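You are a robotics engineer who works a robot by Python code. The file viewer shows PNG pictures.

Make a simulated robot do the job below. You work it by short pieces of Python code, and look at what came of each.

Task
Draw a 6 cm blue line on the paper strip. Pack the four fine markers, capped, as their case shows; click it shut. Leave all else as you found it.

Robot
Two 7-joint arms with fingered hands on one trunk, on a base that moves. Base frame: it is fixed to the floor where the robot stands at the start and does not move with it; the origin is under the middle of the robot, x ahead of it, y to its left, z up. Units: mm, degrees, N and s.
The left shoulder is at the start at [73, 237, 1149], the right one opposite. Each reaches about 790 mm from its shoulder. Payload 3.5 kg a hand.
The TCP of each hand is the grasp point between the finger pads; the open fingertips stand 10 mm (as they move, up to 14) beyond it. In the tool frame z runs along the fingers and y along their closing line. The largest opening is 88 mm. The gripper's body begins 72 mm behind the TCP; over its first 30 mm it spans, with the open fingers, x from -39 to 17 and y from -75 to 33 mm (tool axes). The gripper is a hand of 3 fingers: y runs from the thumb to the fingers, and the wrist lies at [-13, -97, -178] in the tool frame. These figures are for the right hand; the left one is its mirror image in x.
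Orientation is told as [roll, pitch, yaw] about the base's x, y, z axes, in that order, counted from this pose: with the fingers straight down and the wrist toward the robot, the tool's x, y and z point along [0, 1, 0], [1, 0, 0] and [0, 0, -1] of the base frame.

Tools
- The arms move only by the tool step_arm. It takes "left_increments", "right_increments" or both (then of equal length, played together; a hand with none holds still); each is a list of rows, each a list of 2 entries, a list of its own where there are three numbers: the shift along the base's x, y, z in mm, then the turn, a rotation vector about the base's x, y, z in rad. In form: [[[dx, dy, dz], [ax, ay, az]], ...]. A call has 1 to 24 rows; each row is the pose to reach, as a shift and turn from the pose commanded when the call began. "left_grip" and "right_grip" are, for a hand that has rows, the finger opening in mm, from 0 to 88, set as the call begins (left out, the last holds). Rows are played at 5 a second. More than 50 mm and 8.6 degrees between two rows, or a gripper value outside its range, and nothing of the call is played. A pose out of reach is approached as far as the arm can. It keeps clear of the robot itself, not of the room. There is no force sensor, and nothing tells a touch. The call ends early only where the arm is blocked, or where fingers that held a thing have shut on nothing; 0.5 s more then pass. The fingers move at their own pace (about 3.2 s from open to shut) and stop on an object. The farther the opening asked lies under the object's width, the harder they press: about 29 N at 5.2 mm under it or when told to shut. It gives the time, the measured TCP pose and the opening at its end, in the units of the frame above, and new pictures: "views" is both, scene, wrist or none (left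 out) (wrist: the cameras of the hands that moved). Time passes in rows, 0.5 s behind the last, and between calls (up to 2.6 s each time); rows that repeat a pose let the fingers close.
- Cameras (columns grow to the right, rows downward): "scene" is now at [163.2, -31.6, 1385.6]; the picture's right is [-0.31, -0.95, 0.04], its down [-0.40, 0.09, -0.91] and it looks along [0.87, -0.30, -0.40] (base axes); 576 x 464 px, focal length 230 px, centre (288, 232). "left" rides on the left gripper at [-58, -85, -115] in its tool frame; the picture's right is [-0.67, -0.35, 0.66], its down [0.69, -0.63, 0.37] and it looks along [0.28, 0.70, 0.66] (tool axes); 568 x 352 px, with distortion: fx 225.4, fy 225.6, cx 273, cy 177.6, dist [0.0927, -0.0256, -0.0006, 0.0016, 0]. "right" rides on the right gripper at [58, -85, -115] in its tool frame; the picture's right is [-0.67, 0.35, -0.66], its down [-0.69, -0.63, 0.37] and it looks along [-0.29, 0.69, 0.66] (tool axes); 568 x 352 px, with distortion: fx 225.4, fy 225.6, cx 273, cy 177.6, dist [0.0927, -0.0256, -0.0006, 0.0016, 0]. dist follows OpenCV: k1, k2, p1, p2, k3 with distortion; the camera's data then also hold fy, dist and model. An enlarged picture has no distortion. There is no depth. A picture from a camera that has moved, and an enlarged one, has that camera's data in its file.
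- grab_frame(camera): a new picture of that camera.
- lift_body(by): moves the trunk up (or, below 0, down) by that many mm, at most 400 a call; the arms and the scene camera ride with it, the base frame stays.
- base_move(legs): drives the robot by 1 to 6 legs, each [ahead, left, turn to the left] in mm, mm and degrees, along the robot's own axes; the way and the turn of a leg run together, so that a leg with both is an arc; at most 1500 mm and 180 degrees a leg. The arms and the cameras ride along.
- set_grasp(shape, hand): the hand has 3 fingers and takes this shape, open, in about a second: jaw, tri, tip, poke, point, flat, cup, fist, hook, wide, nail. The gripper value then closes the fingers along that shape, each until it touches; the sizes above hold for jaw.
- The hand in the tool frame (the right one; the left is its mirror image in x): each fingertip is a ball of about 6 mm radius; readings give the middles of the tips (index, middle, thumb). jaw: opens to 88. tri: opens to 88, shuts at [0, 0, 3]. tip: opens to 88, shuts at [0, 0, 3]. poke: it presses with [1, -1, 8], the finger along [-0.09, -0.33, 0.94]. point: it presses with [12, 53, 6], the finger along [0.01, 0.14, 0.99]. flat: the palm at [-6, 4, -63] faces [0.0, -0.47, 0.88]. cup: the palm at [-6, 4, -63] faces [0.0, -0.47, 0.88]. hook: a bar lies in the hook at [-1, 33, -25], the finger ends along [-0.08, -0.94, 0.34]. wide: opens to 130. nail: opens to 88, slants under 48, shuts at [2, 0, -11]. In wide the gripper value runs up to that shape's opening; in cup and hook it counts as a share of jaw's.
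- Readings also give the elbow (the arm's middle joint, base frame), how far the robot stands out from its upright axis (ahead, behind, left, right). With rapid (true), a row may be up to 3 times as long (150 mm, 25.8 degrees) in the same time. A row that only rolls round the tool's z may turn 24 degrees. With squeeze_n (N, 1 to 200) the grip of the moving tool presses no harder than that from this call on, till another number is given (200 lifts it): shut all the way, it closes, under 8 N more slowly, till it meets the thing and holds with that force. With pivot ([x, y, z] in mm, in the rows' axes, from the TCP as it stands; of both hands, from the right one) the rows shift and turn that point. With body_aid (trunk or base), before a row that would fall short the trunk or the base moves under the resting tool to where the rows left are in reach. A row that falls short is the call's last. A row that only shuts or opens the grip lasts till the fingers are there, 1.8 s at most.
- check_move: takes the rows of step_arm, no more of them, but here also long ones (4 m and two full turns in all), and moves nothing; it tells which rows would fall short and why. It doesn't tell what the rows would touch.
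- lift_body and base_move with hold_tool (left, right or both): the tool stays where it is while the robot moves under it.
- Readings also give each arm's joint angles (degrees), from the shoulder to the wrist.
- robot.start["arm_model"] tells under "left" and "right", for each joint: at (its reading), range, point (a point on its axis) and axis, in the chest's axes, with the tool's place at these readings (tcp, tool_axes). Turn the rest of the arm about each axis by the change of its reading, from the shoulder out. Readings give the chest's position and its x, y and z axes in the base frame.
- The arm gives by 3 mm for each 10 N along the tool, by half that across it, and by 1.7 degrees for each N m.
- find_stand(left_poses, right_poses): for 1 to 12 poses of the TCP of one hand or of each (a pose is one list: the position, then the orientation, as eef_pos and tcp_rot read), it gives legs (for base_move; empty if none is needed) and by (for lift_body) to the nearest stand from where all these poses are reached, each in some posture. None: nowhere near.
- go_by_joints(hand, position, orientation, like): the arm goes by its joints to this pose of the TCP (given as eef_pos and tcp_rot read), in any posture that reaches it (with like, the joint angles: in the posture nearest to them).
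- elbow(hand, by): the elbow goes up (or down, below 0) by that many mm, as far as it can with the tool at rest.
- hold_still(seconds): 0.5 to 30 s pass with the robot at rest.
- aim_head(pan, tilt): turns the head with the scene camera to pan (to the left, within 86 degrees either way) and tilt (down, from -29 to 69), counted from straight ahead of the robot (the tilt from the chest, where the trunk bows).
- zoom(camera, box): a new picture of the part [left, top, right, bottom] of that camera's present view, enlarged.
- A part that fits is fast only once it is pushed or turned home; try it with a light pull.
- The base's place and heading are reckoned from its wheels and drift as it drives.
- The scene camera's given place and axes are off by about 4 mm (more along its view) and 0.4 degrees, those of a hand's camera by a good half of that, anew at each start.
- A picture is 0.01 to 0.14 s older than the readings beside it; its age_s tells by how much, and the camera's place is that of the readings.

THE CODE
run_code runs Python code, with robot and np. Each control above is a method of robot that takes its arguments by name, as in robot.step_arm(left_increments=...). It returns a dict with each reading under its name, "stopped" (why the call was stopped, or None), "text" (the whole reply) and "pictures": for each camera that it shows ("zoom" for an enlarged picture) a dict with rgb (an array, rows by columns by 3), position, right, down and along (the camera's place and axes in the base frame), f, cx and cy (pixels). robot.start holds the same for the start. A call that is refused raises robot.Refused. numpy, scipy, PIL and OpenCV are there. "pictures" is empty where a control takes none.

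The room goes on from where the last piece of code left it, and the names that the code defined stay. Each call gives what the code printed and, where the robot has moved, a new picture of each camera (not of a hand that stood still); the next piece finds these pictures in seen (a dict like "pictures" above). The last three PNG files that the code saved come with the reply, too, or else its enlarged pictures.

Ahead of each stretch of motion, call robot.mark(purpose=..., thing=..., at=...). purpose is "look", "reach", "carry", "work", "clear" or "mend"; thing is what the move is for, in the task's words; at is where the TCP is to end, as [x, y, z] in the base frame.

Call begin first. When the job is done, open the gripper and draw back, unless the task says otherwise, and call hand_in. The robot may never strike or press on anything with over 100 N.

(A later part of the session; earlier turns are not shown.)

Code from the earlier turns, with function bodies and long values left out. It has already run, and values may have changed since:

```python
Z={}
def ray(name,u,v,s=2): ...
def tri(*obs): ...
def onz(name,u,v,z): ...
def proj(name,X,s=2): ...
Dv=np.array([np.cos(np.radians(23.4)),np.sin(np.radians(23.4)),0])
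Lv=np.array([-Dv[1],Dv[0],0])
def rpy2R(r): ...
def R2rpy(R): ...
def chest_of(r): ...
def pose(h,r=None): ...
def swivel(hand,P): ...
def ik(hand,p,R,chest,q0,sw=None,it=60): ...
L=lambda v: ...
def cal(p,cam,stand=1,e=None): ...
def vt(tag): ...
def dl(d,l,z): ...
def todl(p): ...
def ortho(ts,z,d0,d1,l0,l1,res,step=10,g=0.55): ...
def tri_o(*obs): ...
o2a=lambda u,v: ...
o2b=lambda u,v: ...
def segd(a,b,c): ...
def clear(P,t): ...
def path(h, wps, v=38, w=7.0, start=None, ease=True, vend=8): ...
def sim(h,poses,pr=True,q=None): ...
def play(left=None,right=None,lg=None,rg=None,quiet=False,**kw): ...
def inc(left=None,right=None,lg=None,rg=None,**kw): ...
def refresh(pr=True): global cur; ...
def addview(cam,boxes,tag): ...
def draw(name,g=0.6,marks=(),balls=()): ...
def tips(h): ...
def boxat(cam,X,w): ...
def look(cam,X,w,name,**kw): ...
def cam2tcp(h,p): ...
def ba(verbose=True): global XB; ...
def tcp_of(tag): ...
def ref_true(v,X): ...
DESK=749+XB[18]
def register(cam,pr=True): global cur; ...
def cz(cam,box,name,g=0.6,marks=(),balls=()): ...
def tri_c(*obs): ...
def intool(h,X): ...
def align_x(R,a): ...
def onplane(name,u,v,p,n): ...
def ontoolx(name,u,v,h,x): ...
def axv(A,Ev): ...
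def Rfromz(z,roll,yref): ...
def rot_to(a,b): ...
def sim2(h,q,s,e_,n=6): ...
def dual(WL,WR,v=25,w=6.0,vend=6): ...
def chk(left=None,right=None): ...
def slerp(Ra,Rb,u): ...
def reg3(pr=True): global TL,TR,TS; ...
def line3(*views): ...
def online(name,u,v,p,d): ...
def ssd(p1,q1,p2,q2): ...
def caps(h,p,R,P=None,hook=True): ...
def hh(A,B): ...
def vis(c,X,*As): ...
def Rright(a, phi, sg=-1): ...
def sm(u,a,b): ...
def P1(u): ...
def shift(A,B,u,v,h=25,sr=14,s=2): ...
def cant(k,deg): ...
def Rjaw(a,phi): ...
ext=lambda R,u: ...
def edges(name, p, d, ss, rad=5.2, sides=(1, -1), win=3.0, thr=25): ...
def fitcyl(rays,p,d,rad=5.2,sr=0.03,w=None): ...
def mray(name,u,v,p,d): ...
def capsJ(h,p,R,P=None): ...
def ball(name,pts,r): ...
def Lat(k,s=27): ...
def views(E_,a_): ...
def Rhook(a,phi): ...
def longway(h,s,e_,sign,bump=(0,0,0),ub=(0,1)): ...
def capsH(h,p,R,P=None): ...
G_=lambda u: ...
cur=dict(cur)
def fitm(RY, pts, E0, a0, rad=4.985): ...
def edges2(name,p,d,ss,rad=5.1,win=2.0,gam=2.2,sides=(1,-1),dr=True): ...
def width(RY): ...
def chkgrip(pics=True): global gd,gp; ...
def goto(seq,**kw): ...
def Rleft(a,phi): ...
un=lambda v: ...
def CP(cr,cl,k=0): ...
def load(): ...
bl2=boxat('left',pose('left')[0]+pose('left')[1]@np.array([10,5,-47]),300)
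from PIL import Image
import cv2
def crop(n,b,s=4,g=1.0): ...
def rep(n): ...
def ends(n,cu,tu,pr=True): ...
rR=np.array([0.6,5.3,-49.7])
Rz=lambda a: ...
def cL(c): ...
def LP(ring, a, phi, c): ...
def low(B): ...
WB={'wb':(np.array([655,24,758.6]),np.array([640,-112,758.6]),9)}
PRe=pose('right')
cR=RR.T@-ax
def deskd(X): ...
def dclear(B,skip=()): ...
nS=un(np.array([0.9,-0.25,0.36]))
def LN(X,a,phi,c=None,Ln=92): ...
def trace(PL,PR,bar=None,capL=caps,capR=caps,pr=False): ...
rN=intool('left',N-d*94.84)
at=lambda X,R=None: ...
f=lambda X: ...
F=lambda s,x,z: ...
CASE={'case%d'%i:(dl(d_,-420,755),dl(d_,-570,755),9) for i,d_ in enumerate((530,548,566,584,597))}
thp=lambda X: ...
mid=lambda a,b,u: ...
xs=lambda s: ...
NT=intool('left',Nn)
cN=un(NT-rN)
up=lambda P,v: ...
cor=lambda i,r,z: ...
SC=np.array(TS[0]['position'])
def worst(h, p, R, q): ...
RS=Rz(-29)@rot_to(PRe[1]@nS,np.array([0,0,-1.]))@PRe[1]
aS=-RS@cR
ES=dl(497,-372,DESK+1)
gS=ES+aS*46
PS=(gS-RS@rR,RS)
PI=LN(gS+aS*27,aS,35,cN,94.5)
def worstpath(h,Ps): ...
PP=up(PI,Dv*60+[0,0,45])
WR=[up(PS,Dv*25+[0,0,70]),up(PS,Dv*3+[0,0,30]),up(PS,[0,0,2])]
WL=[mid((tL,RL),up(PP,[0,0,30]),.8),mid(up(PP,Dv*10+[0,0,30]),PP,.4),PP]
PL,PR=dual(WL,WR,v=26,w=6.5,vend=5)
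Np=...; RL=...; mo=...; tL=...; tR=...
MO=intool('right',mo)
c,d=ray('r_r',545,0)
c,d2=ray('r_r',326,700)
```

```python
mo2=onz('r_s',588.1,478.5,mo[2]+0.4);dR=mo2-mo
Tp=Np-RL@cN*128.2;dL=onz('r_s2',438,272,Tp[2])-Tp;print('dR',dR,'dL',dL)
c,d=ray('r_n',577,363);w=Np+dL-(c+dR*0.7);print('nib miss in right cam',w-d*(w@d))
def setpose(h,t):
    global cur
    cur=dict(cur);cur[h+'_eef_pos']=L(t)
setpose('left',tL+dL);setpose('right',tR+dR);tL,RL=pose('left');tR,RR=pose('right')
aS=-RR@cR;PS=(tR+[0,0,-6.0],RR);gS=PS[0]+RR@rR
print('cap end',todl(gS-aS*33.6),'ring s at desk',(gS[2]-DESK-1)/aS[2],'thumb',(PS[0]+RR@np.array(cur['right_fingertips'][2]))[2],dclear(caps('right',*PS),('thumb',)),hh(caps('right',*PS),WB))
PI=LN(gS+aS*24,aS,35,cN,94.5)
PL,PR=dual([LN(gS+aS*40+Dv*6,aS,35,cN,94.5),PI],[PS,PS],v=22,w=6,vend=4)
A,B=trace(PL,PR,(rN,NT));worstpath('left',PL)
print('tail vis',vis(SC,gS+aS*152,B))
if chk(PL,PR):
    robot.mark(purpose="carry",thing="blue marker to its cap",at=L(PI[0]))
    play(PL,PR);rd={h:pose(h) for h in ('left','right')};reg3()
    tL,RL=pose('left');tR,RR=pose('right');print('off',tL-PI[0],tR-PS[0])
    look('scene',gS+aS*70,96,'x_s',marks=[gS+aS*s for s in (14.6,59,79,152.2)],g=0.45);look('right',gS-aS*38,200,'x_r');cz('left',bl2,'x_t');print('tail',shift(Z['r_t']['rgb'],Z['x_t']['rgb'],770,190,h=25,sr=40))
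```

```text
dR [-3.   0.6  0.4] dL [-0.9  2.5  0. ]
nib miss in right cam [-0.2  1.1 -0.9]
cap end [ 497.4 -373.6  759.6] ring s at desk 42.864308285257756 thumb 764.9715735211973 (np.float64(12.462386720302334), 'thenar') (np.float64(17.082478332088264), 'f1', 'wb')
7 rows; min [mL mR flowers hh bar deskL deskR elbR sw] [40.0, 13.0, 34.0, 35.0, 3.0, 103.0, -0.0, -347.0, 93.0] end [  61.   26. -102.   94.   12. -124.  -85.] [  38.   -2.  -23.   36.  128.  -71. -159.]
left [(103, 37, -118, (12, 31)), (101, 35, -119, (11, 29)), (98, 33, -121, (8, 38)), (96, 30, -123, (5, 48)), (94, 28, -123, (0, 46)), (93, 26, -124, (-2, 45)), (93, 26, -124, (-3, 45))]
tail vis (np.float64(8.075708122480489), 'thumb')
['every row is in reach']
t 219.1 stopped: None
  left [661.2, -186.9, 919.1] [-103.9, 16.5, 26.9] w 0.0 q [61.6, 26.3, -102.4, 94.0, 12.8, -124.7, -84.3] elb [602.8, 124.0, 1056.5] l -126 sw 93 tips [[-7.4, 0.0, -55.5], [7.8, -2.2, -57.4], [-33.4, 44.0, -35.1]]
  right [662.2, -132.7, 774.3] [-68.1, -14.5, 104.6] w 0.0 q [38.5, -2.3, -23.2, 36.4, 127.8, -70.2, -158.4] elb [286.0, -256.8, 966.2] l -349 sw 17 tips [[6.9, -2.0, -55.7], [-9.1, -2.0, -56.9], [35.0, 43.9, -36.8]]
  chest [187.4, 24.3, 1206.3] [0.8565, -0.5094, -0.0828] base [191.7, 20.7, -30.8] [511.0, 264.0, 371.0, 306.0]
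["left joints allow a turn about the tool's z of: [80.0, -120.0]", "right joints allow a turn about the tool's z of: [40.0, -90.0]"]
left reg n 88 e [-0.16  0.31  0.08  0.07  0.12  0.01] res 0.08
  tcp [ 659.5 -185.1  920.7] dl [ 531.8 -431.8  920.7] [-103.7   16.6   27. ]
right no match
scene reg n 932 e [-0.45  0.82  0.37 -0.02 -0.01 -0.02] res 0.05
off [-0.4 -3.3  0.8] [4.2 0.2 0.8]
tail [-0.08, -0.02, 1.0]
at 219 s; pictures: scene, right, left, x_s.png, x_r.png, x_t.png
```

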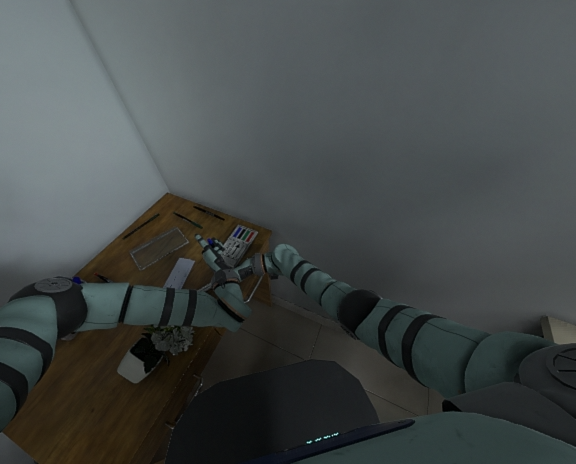

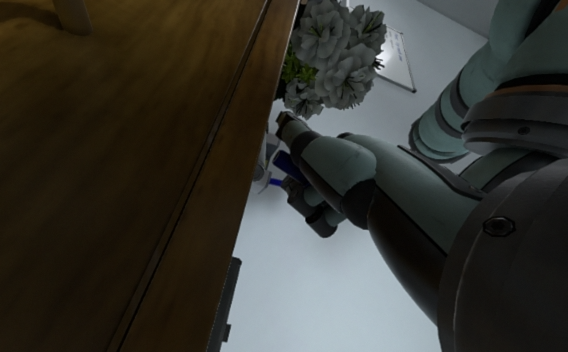

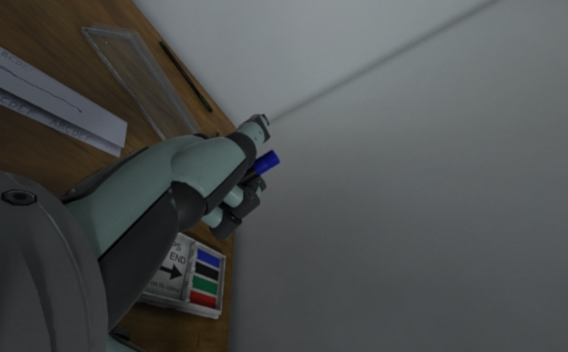

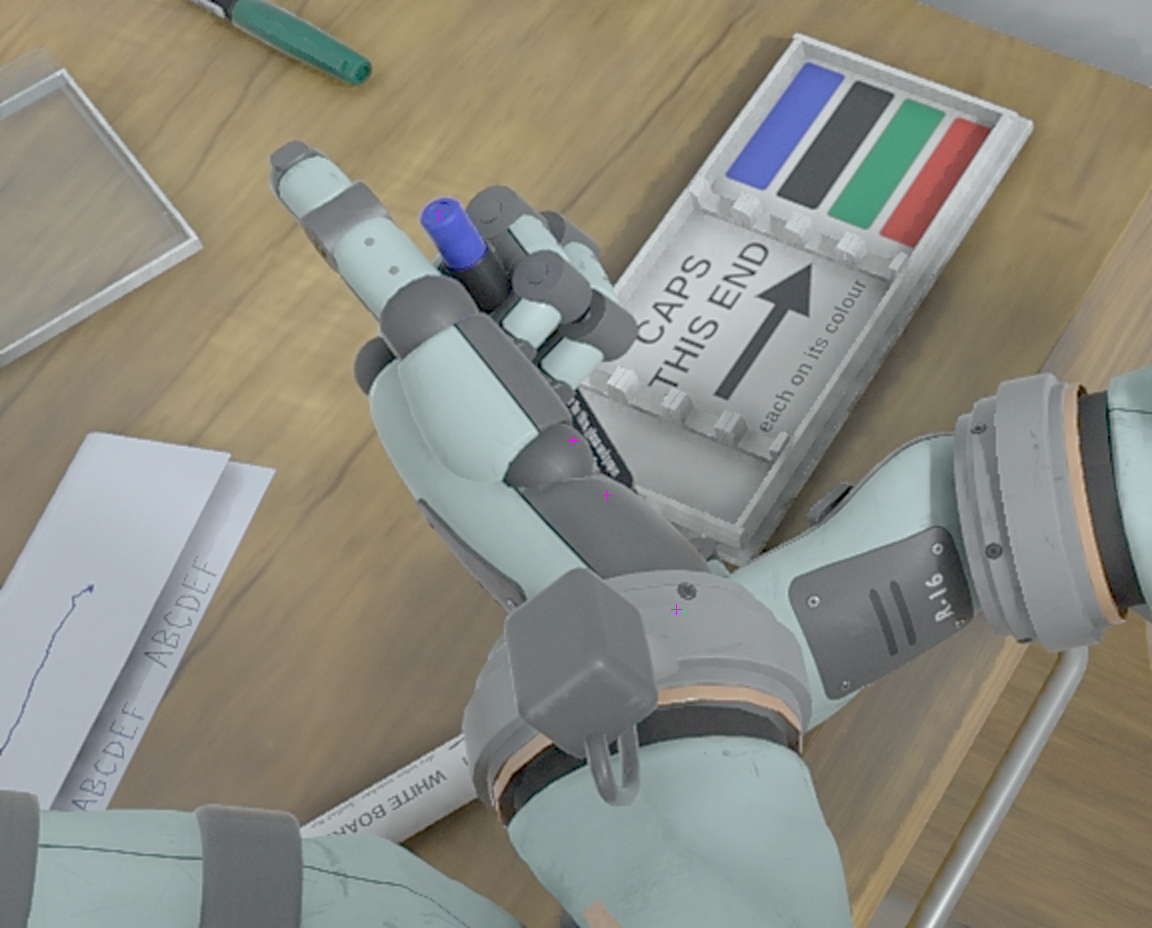

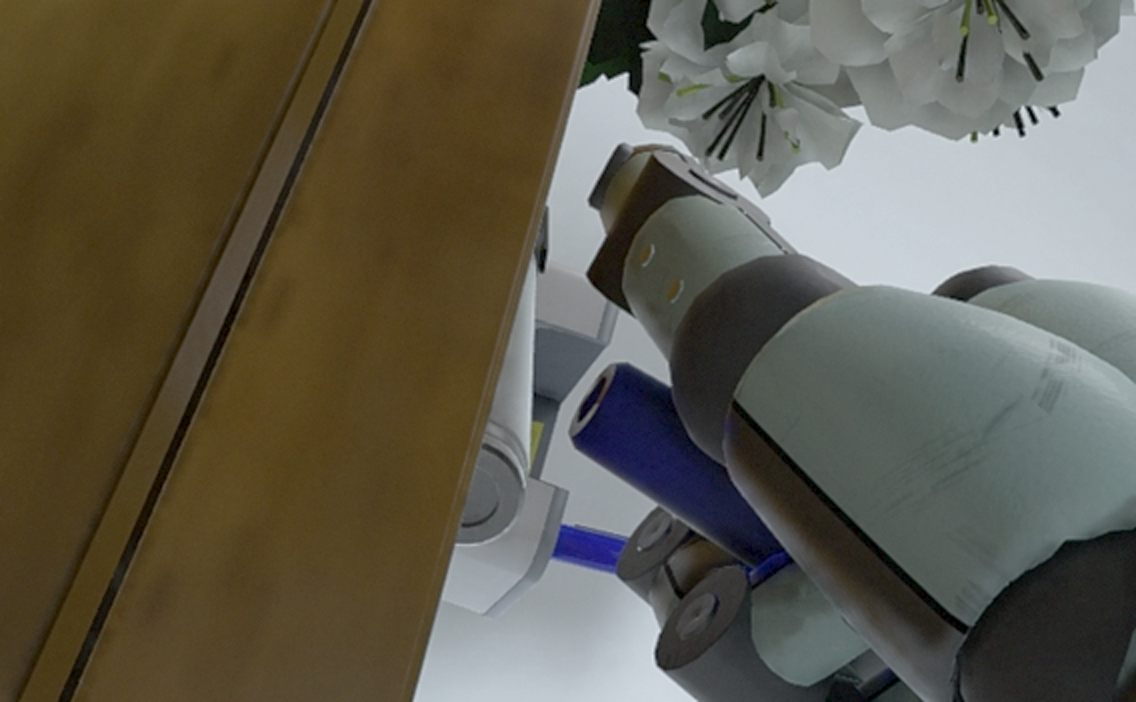

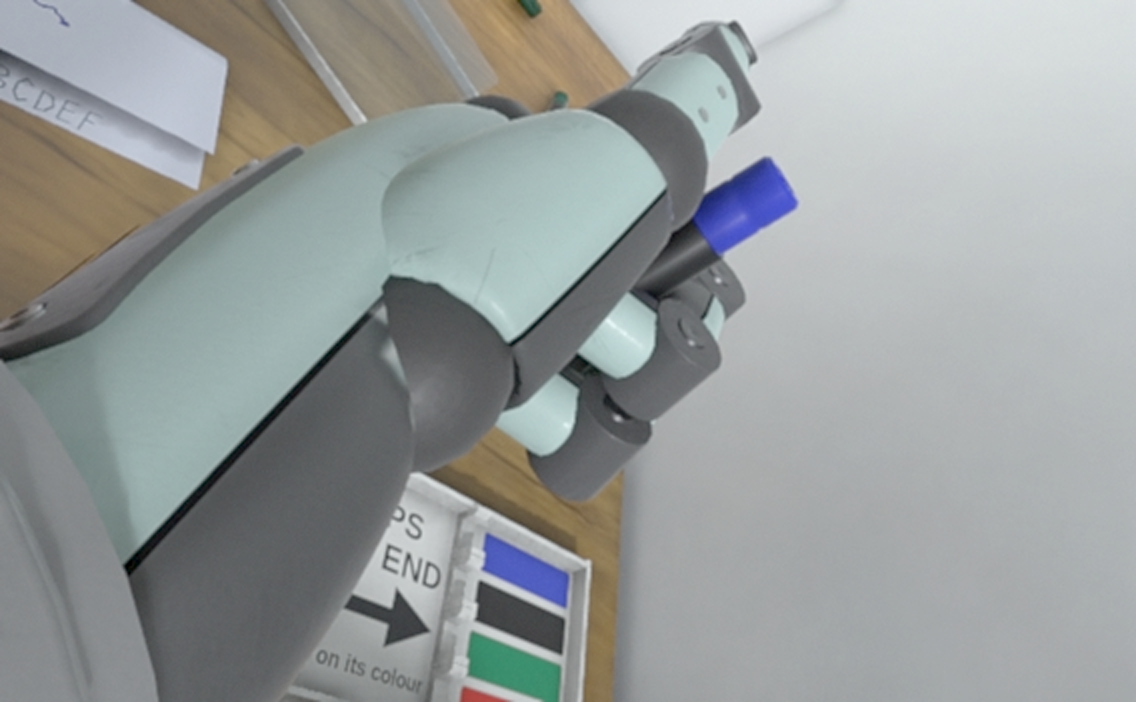

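```python
d1=onz('x_s',813,601,806)-onz('r_s',728,470,812);print('right moved',d1)
gS=gS+[d1[0],d1[1],0];Tp=gS-[d1[0],d1[1],0]+aS*152.2;dL=onz('x_s',441,213,Tp[2])-Tp;print(dL)
setpose('left',PI[0]+dL);cur['left_tcp_rot']=L(R2rpy(PI[1]));setpose('right',PS[0]+[d1[0],d1[1],0]);PS=pose('right')
PL=[LN(gS+aS*k,aS,35,cN,94.5) for k in (20,15,9,3,-2,-6,-10)]
A,B=trace(PL,[]);worstpath('left',PL[-2:])
if chk(PL):
    robot.mark(purpose="work",thing="blue marker into its cap",at=L(PL[-1][0]))
    play(PL);CMD=PL[-1]
    def rep2(n,k):
        reg3(False);print('left off',pose('left')[0]-CMD[0],'along',((pose('left')[0]-CMD[0])@aS).round(1),'right off',pose('right')[0]-PS[0])
        cz('scene',bS,n+'_s',marks=[gS+aS*s for s in (14.6,k+128.2)],g=0.45);cz('right',bR,n+'_r');cz('left',bl2,n+'_t')
        print('tail',shift(Z['x_t']['rgb'],Z[n+'_t']['rgb'],770,190,h=25,sr=60),'cap',shift(Z['x_r']['rgb'],Z[n+'_r']['rgb'],600,400,h=28,sr=110))
    setpose('right',PS[0]);bS=boxat('scene',gS+aS*70,96);bR=boxat('right',gS-aS*38,200)
    rep2('y',-10);print(Z['x_r']['cx'],Z['y_r']['cx'],Z['x_r']['cy'],Z['y_r']['cy'])
```

```text
right moved [ 0.4  0.4 -6. ]
[ 0.1 -0.7  0. ]
7 rows; min [mL mR flowers hh bar deskL deskR elbR sw] [40.0, 13.0, 16.0, 9.0, 0.0, 74.0, -0.0, -347.0, 93.0] end [  59.   22. -105.   87.   11. -123.  -82.] [  38.   -2.  -23.   36.  128.  -71. -159.]
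left [(93, 22, -123, (-12, 57)), (93, 22, -123, (-13, 57))]
['every row is in reach']
t 220.9 stopped: None
  left [653.3, -187.0, 888.4] [-103.8, 16.6, 26.8] w 0.0 q [58.7, 22.9, -104.2, 87.5, 10.3, -123.0, -82.2] elb [588.0, 122.3, 1033.4] l -121 sw 93 tips [[-7.4, 0.0, -55.5], [7.8, -2.2, -57.4], [-33.4, 44.0, -35.1]]
  chest [187.3, 24.3, 1206.3] [0.8566, -0.5094, -0.0827] base [191.7, 20.7, -30.8] [505.0, 264.0, 360.0, 306.0]
["left joints allow a turn about the tool's z of: [80.0, -110.0]"]
right no match
left off [ 0.3 -1.4  1. ] along 1.0 right off [0. 0. 0.]
tail [33.82, -20.26, 0.99] cap [-2.03, -2.04, 0.96]
287.2 287.2 261.1 261.1
at 221 s; pictures: scene, left, y_s.png, y_r.png, y_t.png
```

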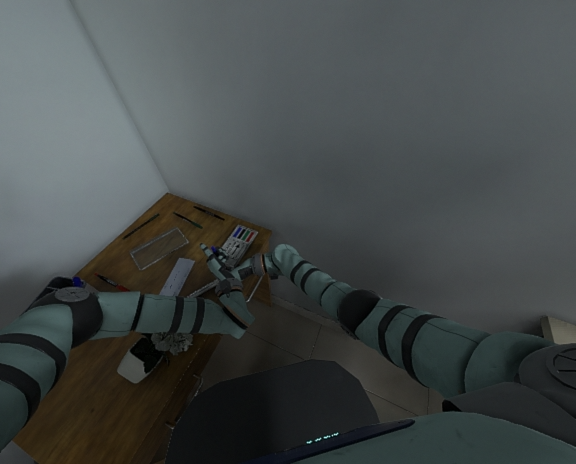

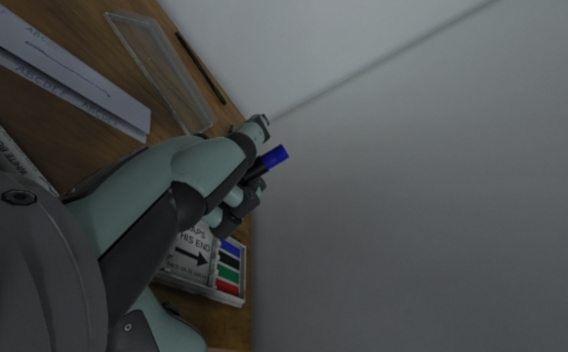

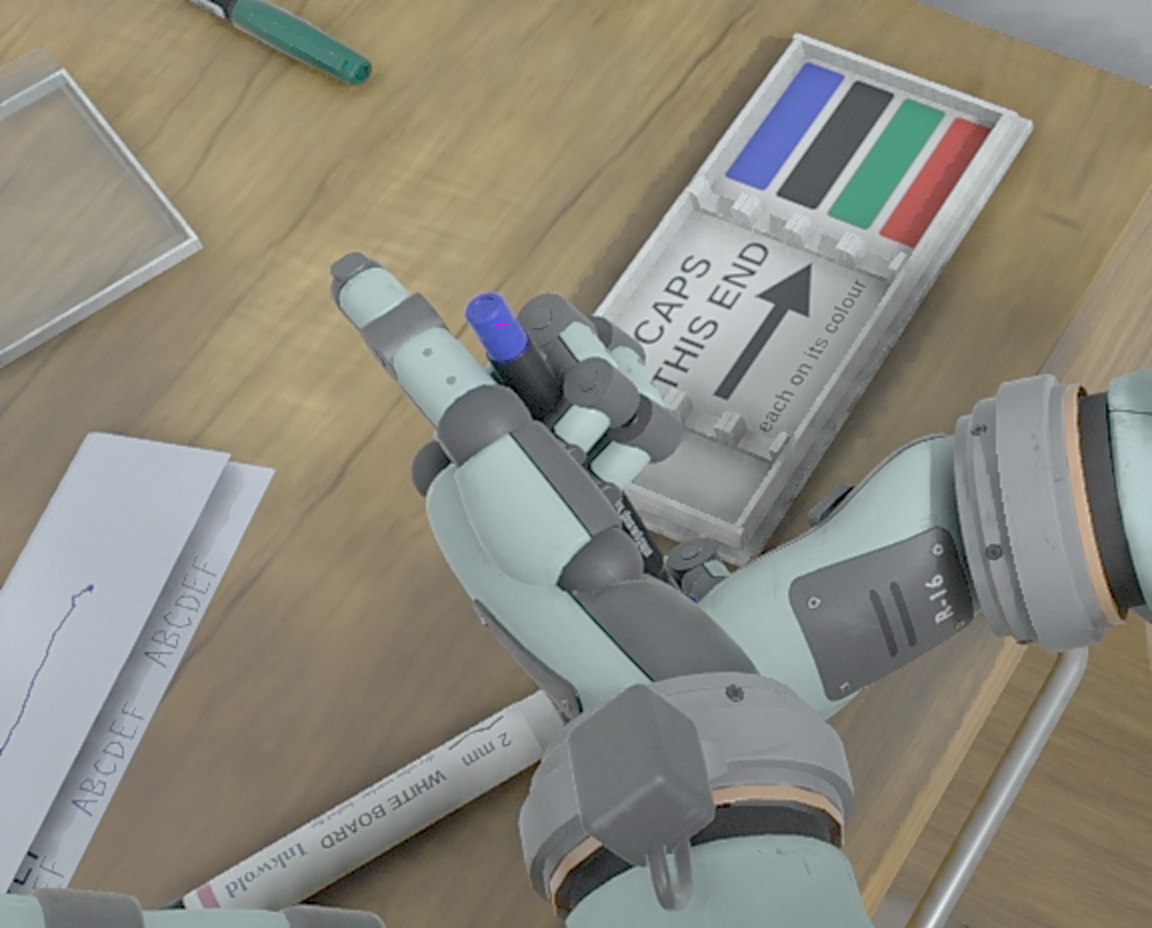

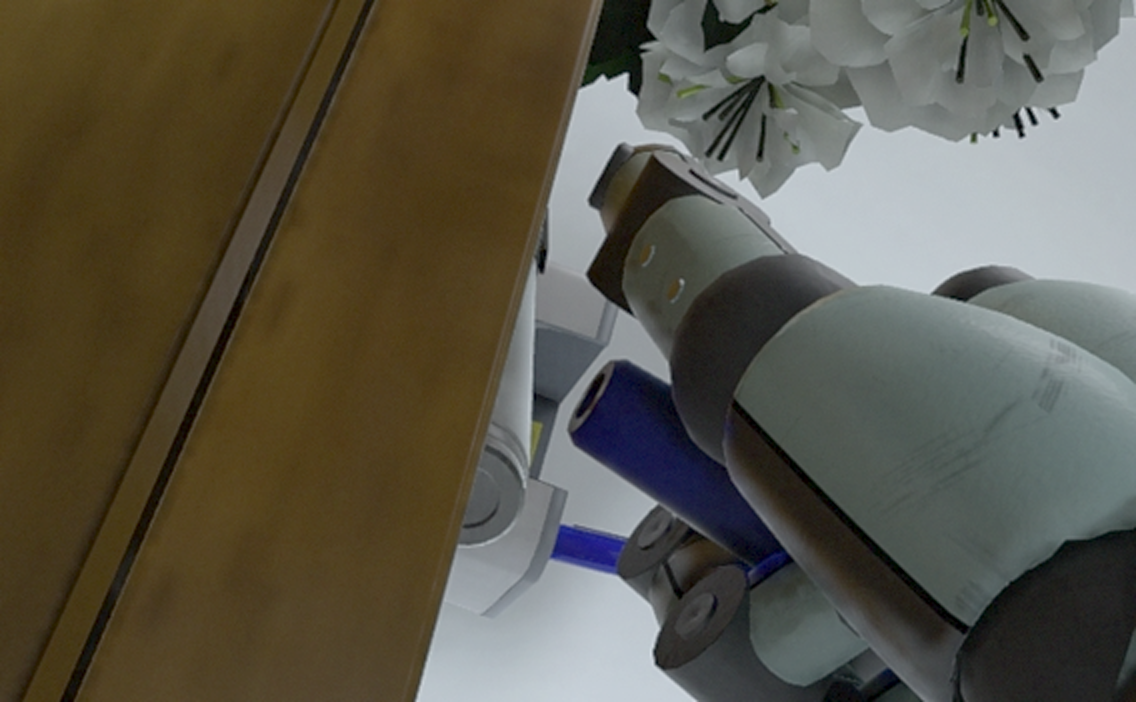

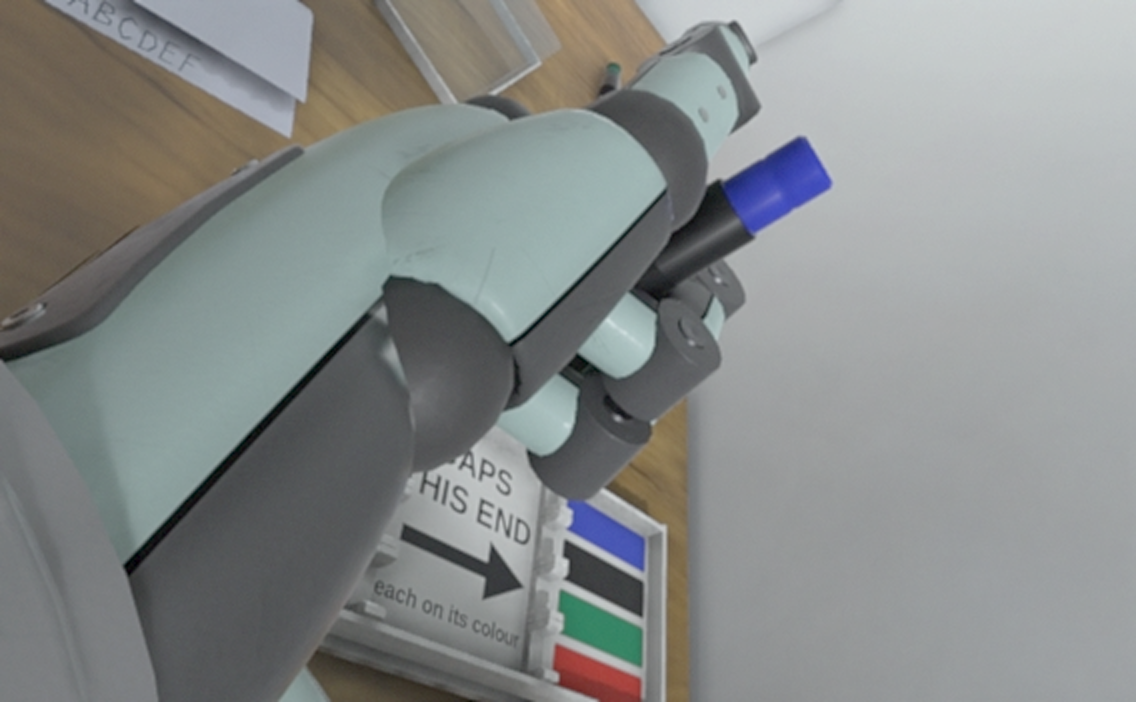

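```python
acc=[]
for i in range(6):acc.append(np.array(cz('scene',bS,'y_s2')['rgb']).astype(float))
Z['y_s2']['rgb']=np.mean(acc,0)
b=(300,240,365,315);im=crop('y_s2',b,13,0.4).copy()
tL,RL=pose('left')
for X in [gS+aS*s for s in (16.5,31,45)]:
    u,v=(proj(Z['y_s2'],X)/2-np.array(b[:2]))*13;cv2.drawMarker(im,(int(u),int(v)),(255,0,255),cv2.MARKER_CROSS,14,1)
b1=un(np.cross(aS,[0,0,1]));b2=np.cross(aS,b1)
for s,r_,col in ((14.6,5.8,(255,255,0)),(31,5.06,(0,255,255)),(45,5.06,(0,255,255))):
    th=np.linspace(0,2*np.pi,50)[:,None];U=(proj(Z['y_s2'],gS+aS*s+r_*(b1*np.cos(th)+b2*np.sin(th)))/2-np.array(b[:2]))*13;cv2.polylines(im,[U.astype(np.int32)],True,col,1)
Image.fromarray(im).save('c1.png')
T_=online('y_t',817,162,tL+RL@rN,RL@cN);print('tail',intool('left',T_),np.linalg.norm(intool('left',T_)-rN))
T2,e=tri(('y_t',817,162),('y_s',486,308));w=T2-gS;print('tail along',w@aS,'off axis',w-aS*(w@aS),e)
w=tL+RL@rN-gS;print('ring along',w@aS,'off axis',w-aS*(w@aS))
```

```text
tail [-37.4   5.3 -35.6] 39.300746218755364
tail along 124.97183974807163 off axis [-0.9  1.   0.2] [0.2 0.2]
ring along 85.63883950000904 off axis [ 1.  -1.3 -0.2]
at 221 s; pictures: y_s2.png, c1.png
```

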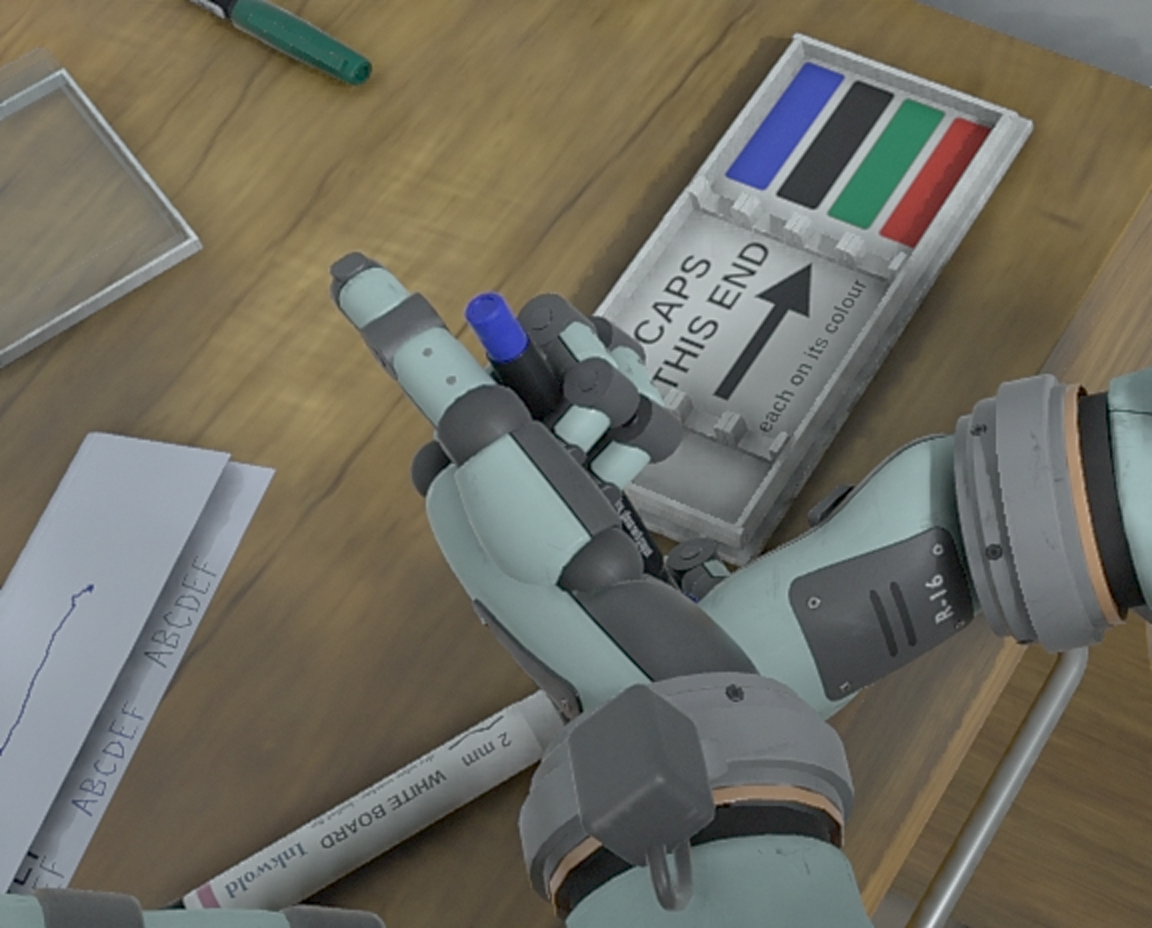

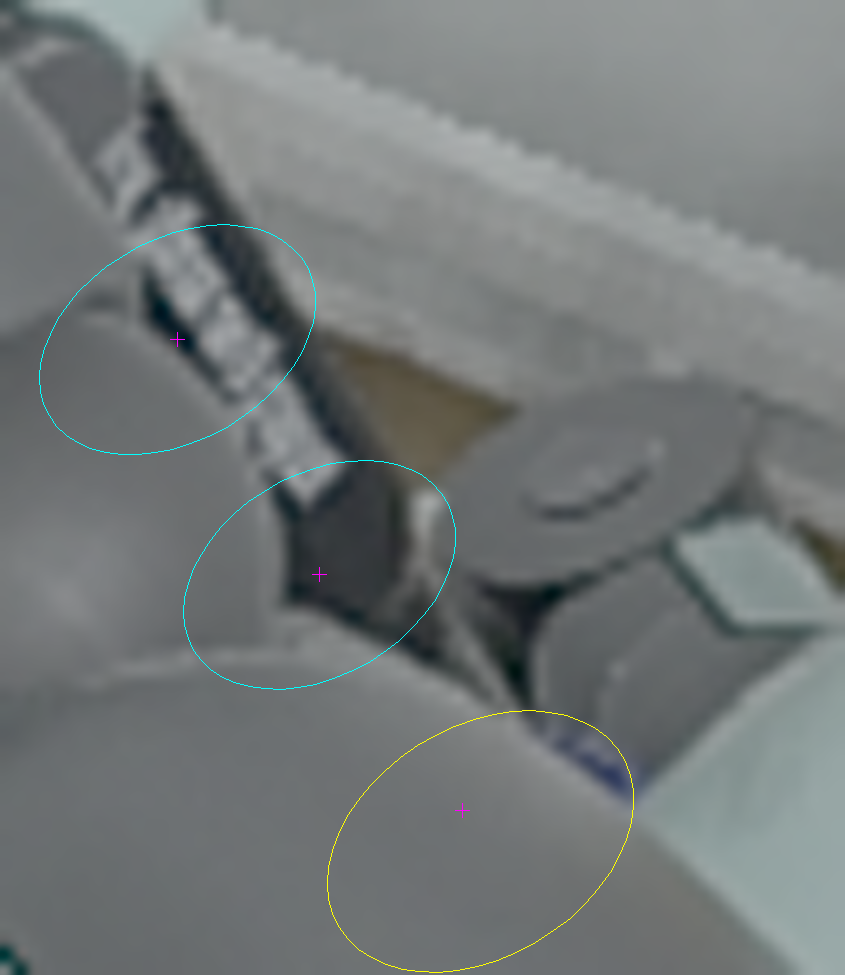

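```python
c,d=ray('y_s2',676,609);lat=un(np.cross(aS,d));lat*=-np.sign(lat[1]);print(lat,RL.T@-lat)
rows=[lat*a-aS*b for a,b in ((1.5,0.3),(3,0.6),(4.5,0.9),(6,1.3),(7,1.8),(7,2.8))]
trace([(CMD[0]+r,CMD[1]) for r in rows],[])
robot.mark(purpose="work",thing="blue marker into its cap",at=L(CMD[0]+rows[-1]))
inc(rows);CMD=(CMD[0]+rows[-1],CMD[1]);rep2('z',-6)
def mouthcrop(ks=((14.6,5.8),(31,5.06),(45,5.06))):
    acc=[np.array(cz('scene',bS,'y_s2')['rgb']).astype(float) for i in range(4)];Z['y_s2']['rgb']=np.mean(acc,0)
    b=(300,240,365,315);im=crop('y_s2',b,13,0.4).copy()
    for s,r_ in ks:
        th=np.linspace(0,2*np.pi,50)[:,None];U=(proj(Z['y_s2'],gS+aS*s+r_*(b1*np.cos(th)+b2*np.sin(th)))/2-np.array(b[:2]))*13;cv2.polylines(im,[U.astype(np.int32)],True,(255,255,0),1)
    Image.fromarray(im).save('c1.png')
mouthcrop();draw('z_r');draw('z_t')
```

```text
[-0.1 -1.   0.1] [-0.3  0.6 -0.8]
6 rows; min [mL mR flowers hh bar deskL deskR elbR sw] [41.0, 13.0, 16.0, 6.0, 0.0, 74.0, -0.0, -347.0, 92.0] end [  59.   21. -104.   85.   10. -122.  -82.] [  39.   -2.  -23.   36.  128.  -71. -159.]
t 222.4 stopped: None
  left [652.1, -192.2, 885.0] [-103.7, 16.6, 26.8] w 0.0 q [58.8, 21.5, -104.2, 85.7, 10.4, -122.3, -82.4] elb [585.8, 113.6, 1034.3] l -128 sw 92 tips [[-7.4, 0.0, -55.5], [7.8, -2.2, -57.4], [-33.4, 44.0, -35.1]]
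  chest [187.3, 24.2, 1206.3] [0.8565, -0.5094, -0.0828] base [191.7, 20.7, -30.8] [507.0, 264.0, 353.0, 306.0]
["left joints allow a turn about the tool's z of: [70.0, -110.0]"]
right no match
left off [ 1.2 -1.4  1. ] along 1.2 right off [ 3.6 -0.3  0.5]
tail [50.39, -15.01, 0.98] cap [-0.93, -7.08, 0.93]
at 222 s; pictures: scene, left, c1.png, z_r.png, z_t.png
```

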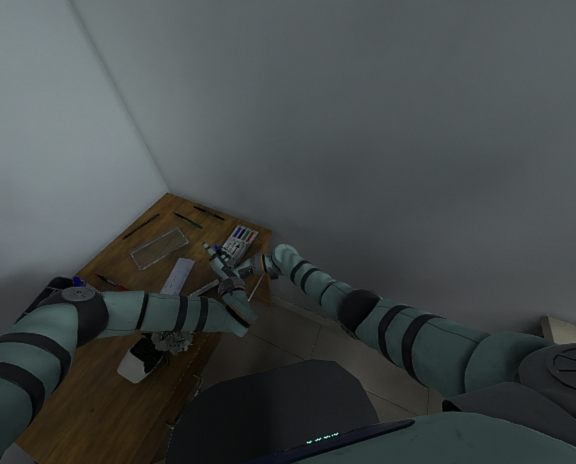

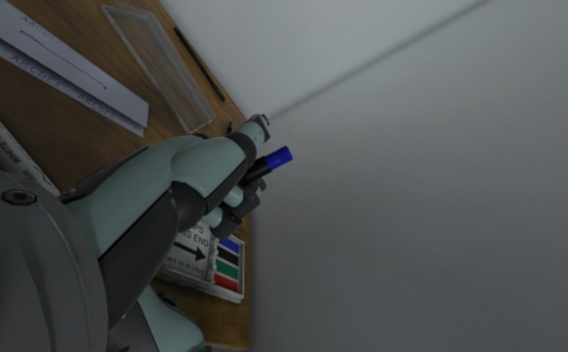

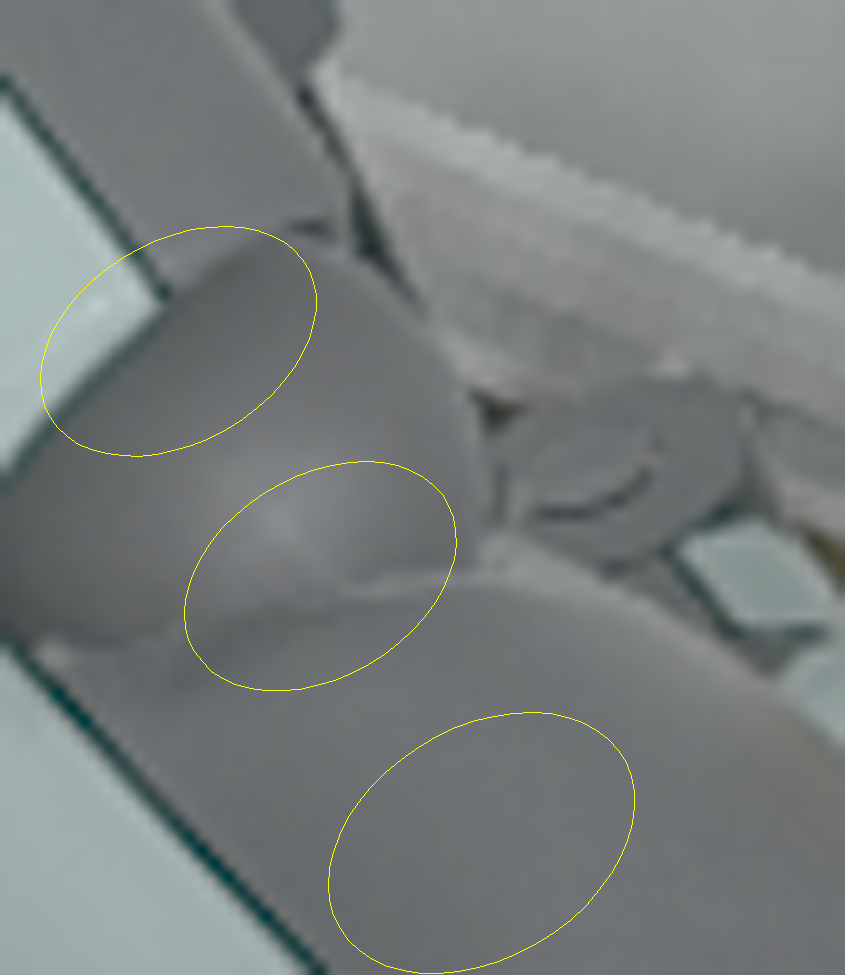

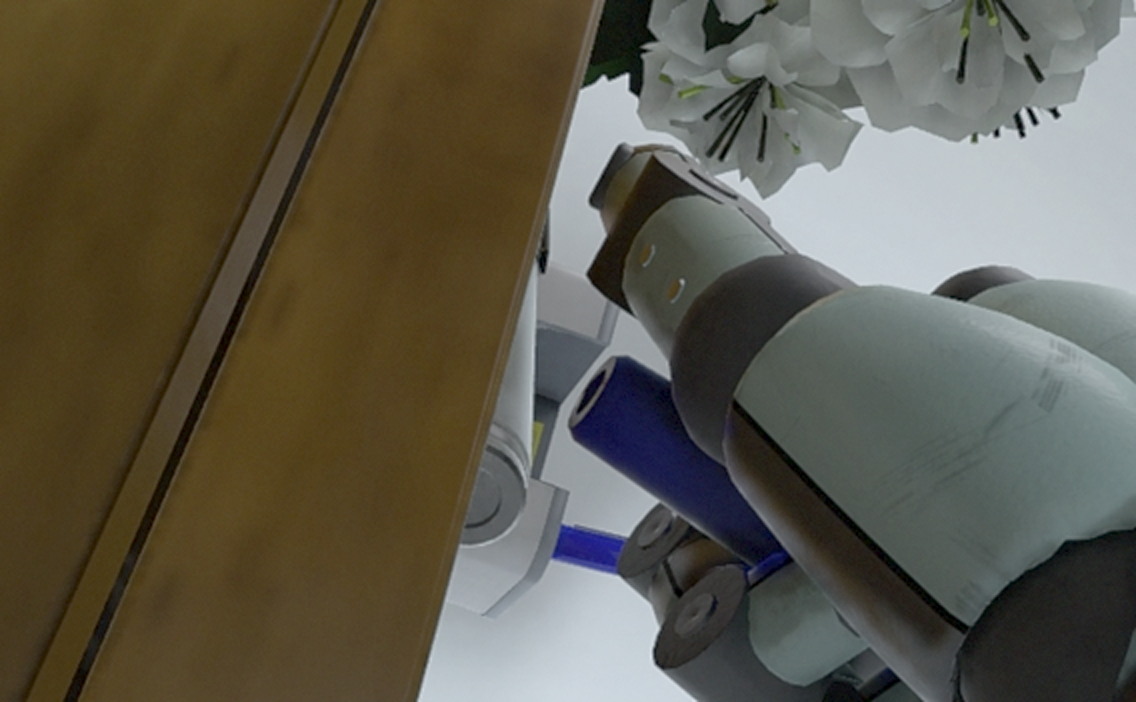

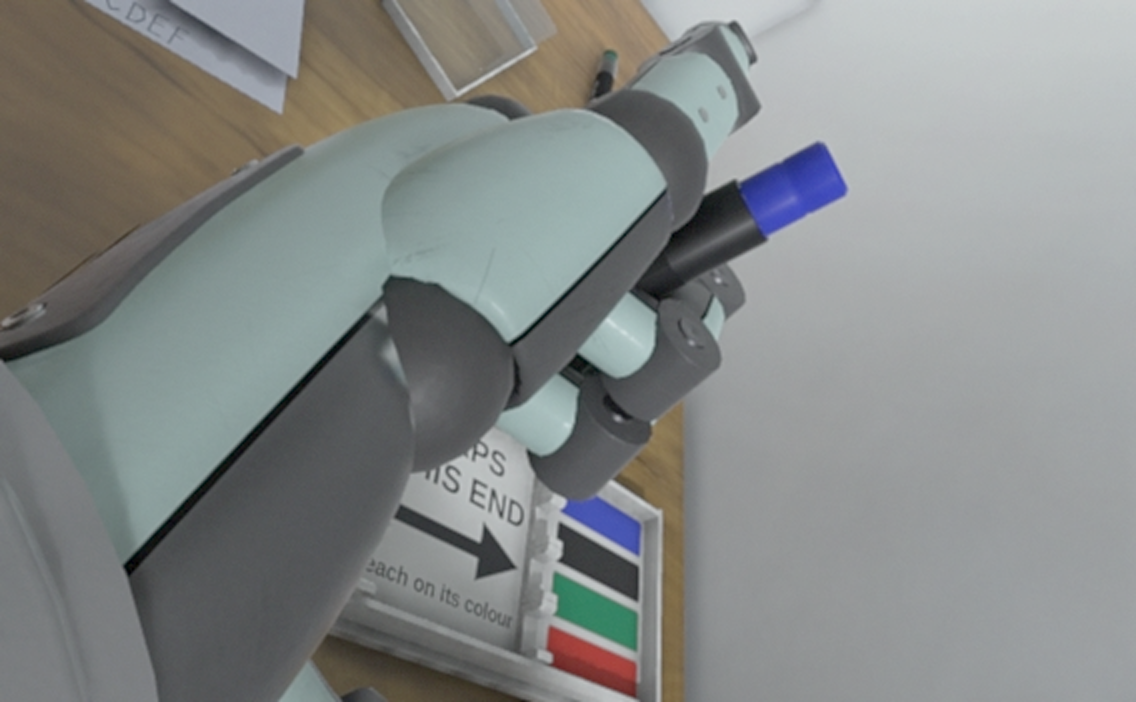

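```python
s_=shift(Z['y_s']['rgb'],Z['z_s']['rgb'],490,312,h=18,sr=60);print(s_)
T3,e=tri(('z_t',817+16.6,162+5.2),('z_s',486+s_[0],308+s_[1]));w=T3-gS;print('tail along',w@aS,'off axis',w-aS*(w@aS),e,'from mouth',np.linalg.norm(T3-gS-aS*16),'before',np.linalg.norm(T2-gS-aS*16))
tL,RL=pose('left');w=tL+RL@rN-gS;print('ring along',w@aS,'off axis',w-aS*(w@aS),'tail-ring',np.linalg.norm(T3-tL-RL@rN),intool('left',T3))
draw('z_s',0.45)
```

```text
[38.61, -20.04, 0.94]
tail along 123.95220972364267 off axis [-1.3 -7.8  0.7] [0.1 0.1] from mouth 108.24442242283747 before 108.9798484903882
ring along 83.03689746688607 off axis [ 0.8 -8.2  0.1] tail-ring 40.97450959613138 [-39.2   3.4 -36.5]
at 222 s; pictures: z_s.png
```

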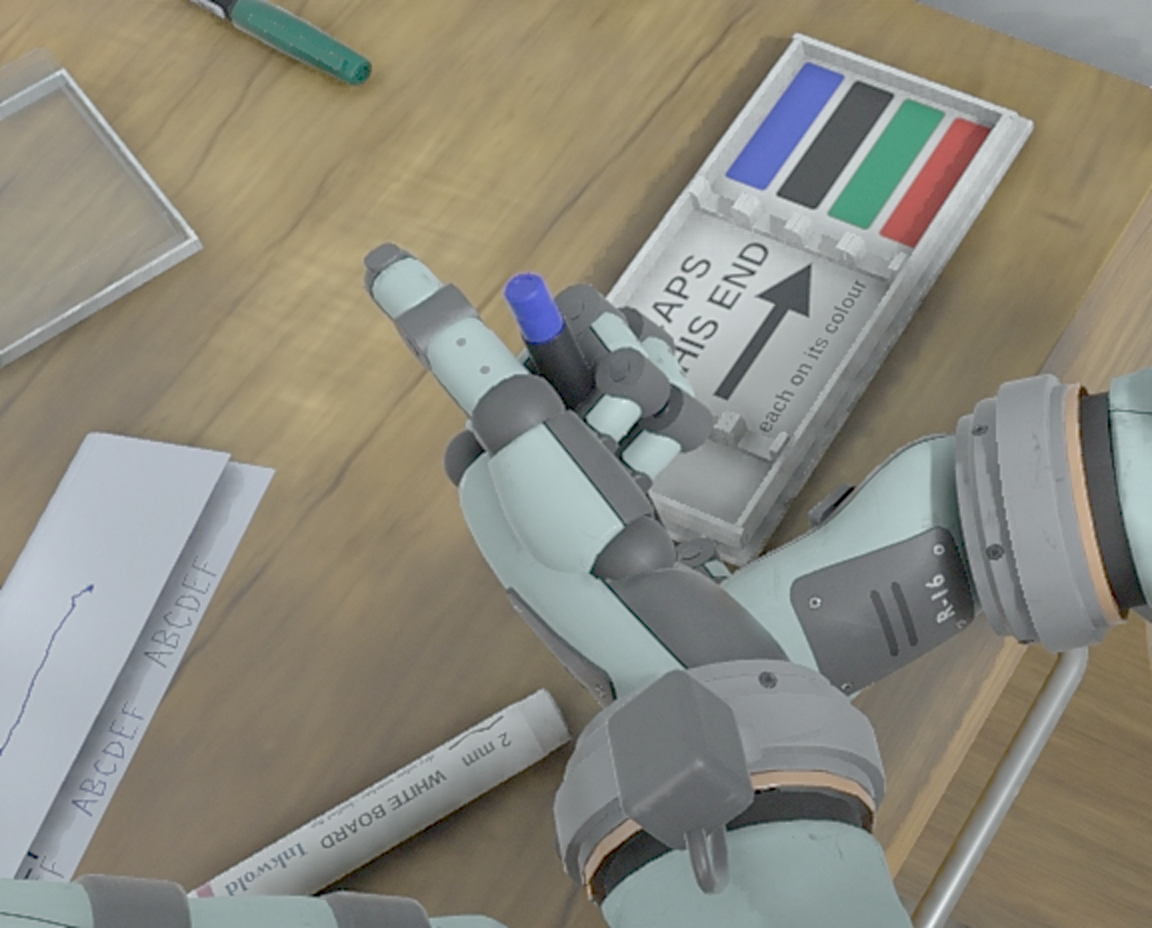

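```python
rows=[-lat*a-aS*b for a,b in ((1.2,0.4),(2.6,0.7),(4,1.0),(5.2,1.4),(5.8,2.0),(5.8,3.0))]
robot.mark(purpose="work",thing="blue marker into its cap",at=L(CMD[0]+rows[-1]))
inc(rows);CMD=(CMD[0]+rows[-1],CMD[1])
def rep3(n):
    rep2(n,-6);tL,RL=pose('left')
    a=shift(Z['y_t']['rgb'],Z[n+'_t']['rgb'],804,170,h=25,sr=70);s_=shift(Z['y_s']['rgb'],Z[n+'_s']['rgb'],490,312,h=18,sr=90);print(a,s_)
    T3,e=tri((n+'_t',817+a[0],162+a[1]),(n+'_s',486+s_[0],308+s_[1]));w=T3-gS;print('tail along',(w@aS).round(1),'off axis',w-aS*(w@aS),e,'from mouth',np.linalg.norm(T3-gS-aS*16).round(1))
    w=tL+RL@rN-gS;print('ring along',(w@aS).round(1),'off axis',w-aS*(w@aS),'tail-ring',np.linalg.norm(T3-tL-RL@rN).round(1),intool('left',T3))
rep3('z2');mouthcrop();draw('z2_r');draw('z2_t')
```

```text
t 224.1 stopped: None
  left [653.1, -185.5, 881.8] [-104.0, 16.5, 26.8] w 0.0 q [58.1, 22.1, -104.5, 85.9, 9.6, -122.6, -81.7] elb [584.4, 118.0, 1033.9] l -124 sw 92 tips [[-7.4, 0.0, -55.5], [7.8, -2.2, -57.4], [-33.4, 44.0, -35.1]]
  chest [187.3, 24.3, 1206.3] [0.8565, -0.5094, -0.0827] base [191.7, 20.7, -30.8] [504.0, 264.0, 358.0, 306.0]
["left joints allow a turn about the tool's z of: [80.0, -110.0]"]
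right no match
left off [ 1.2 -0.3  0.4] along 0.7 right off [ 3.9 -0.2  1. ]
tail [np.int64(60), np.int64(-43), np.float32(0.98674506)] cap [-0.16, -1.22, 1.0]
[26.96, -22.48, 0.99] [-2.24, 3.8, 0.96]
tail along 123.4 off axis [ 0.4  1.6 -0.2] [0.2 0.2] from mouth 107.4
ring along 79.4 off axis [ 1.8 -1.4 -0.4] tail-ring 44.1 [-42.8   5.  -37.3]
at 224 s; pictures: scene, left, c1.png, z2_r.png, z2_t.png
```

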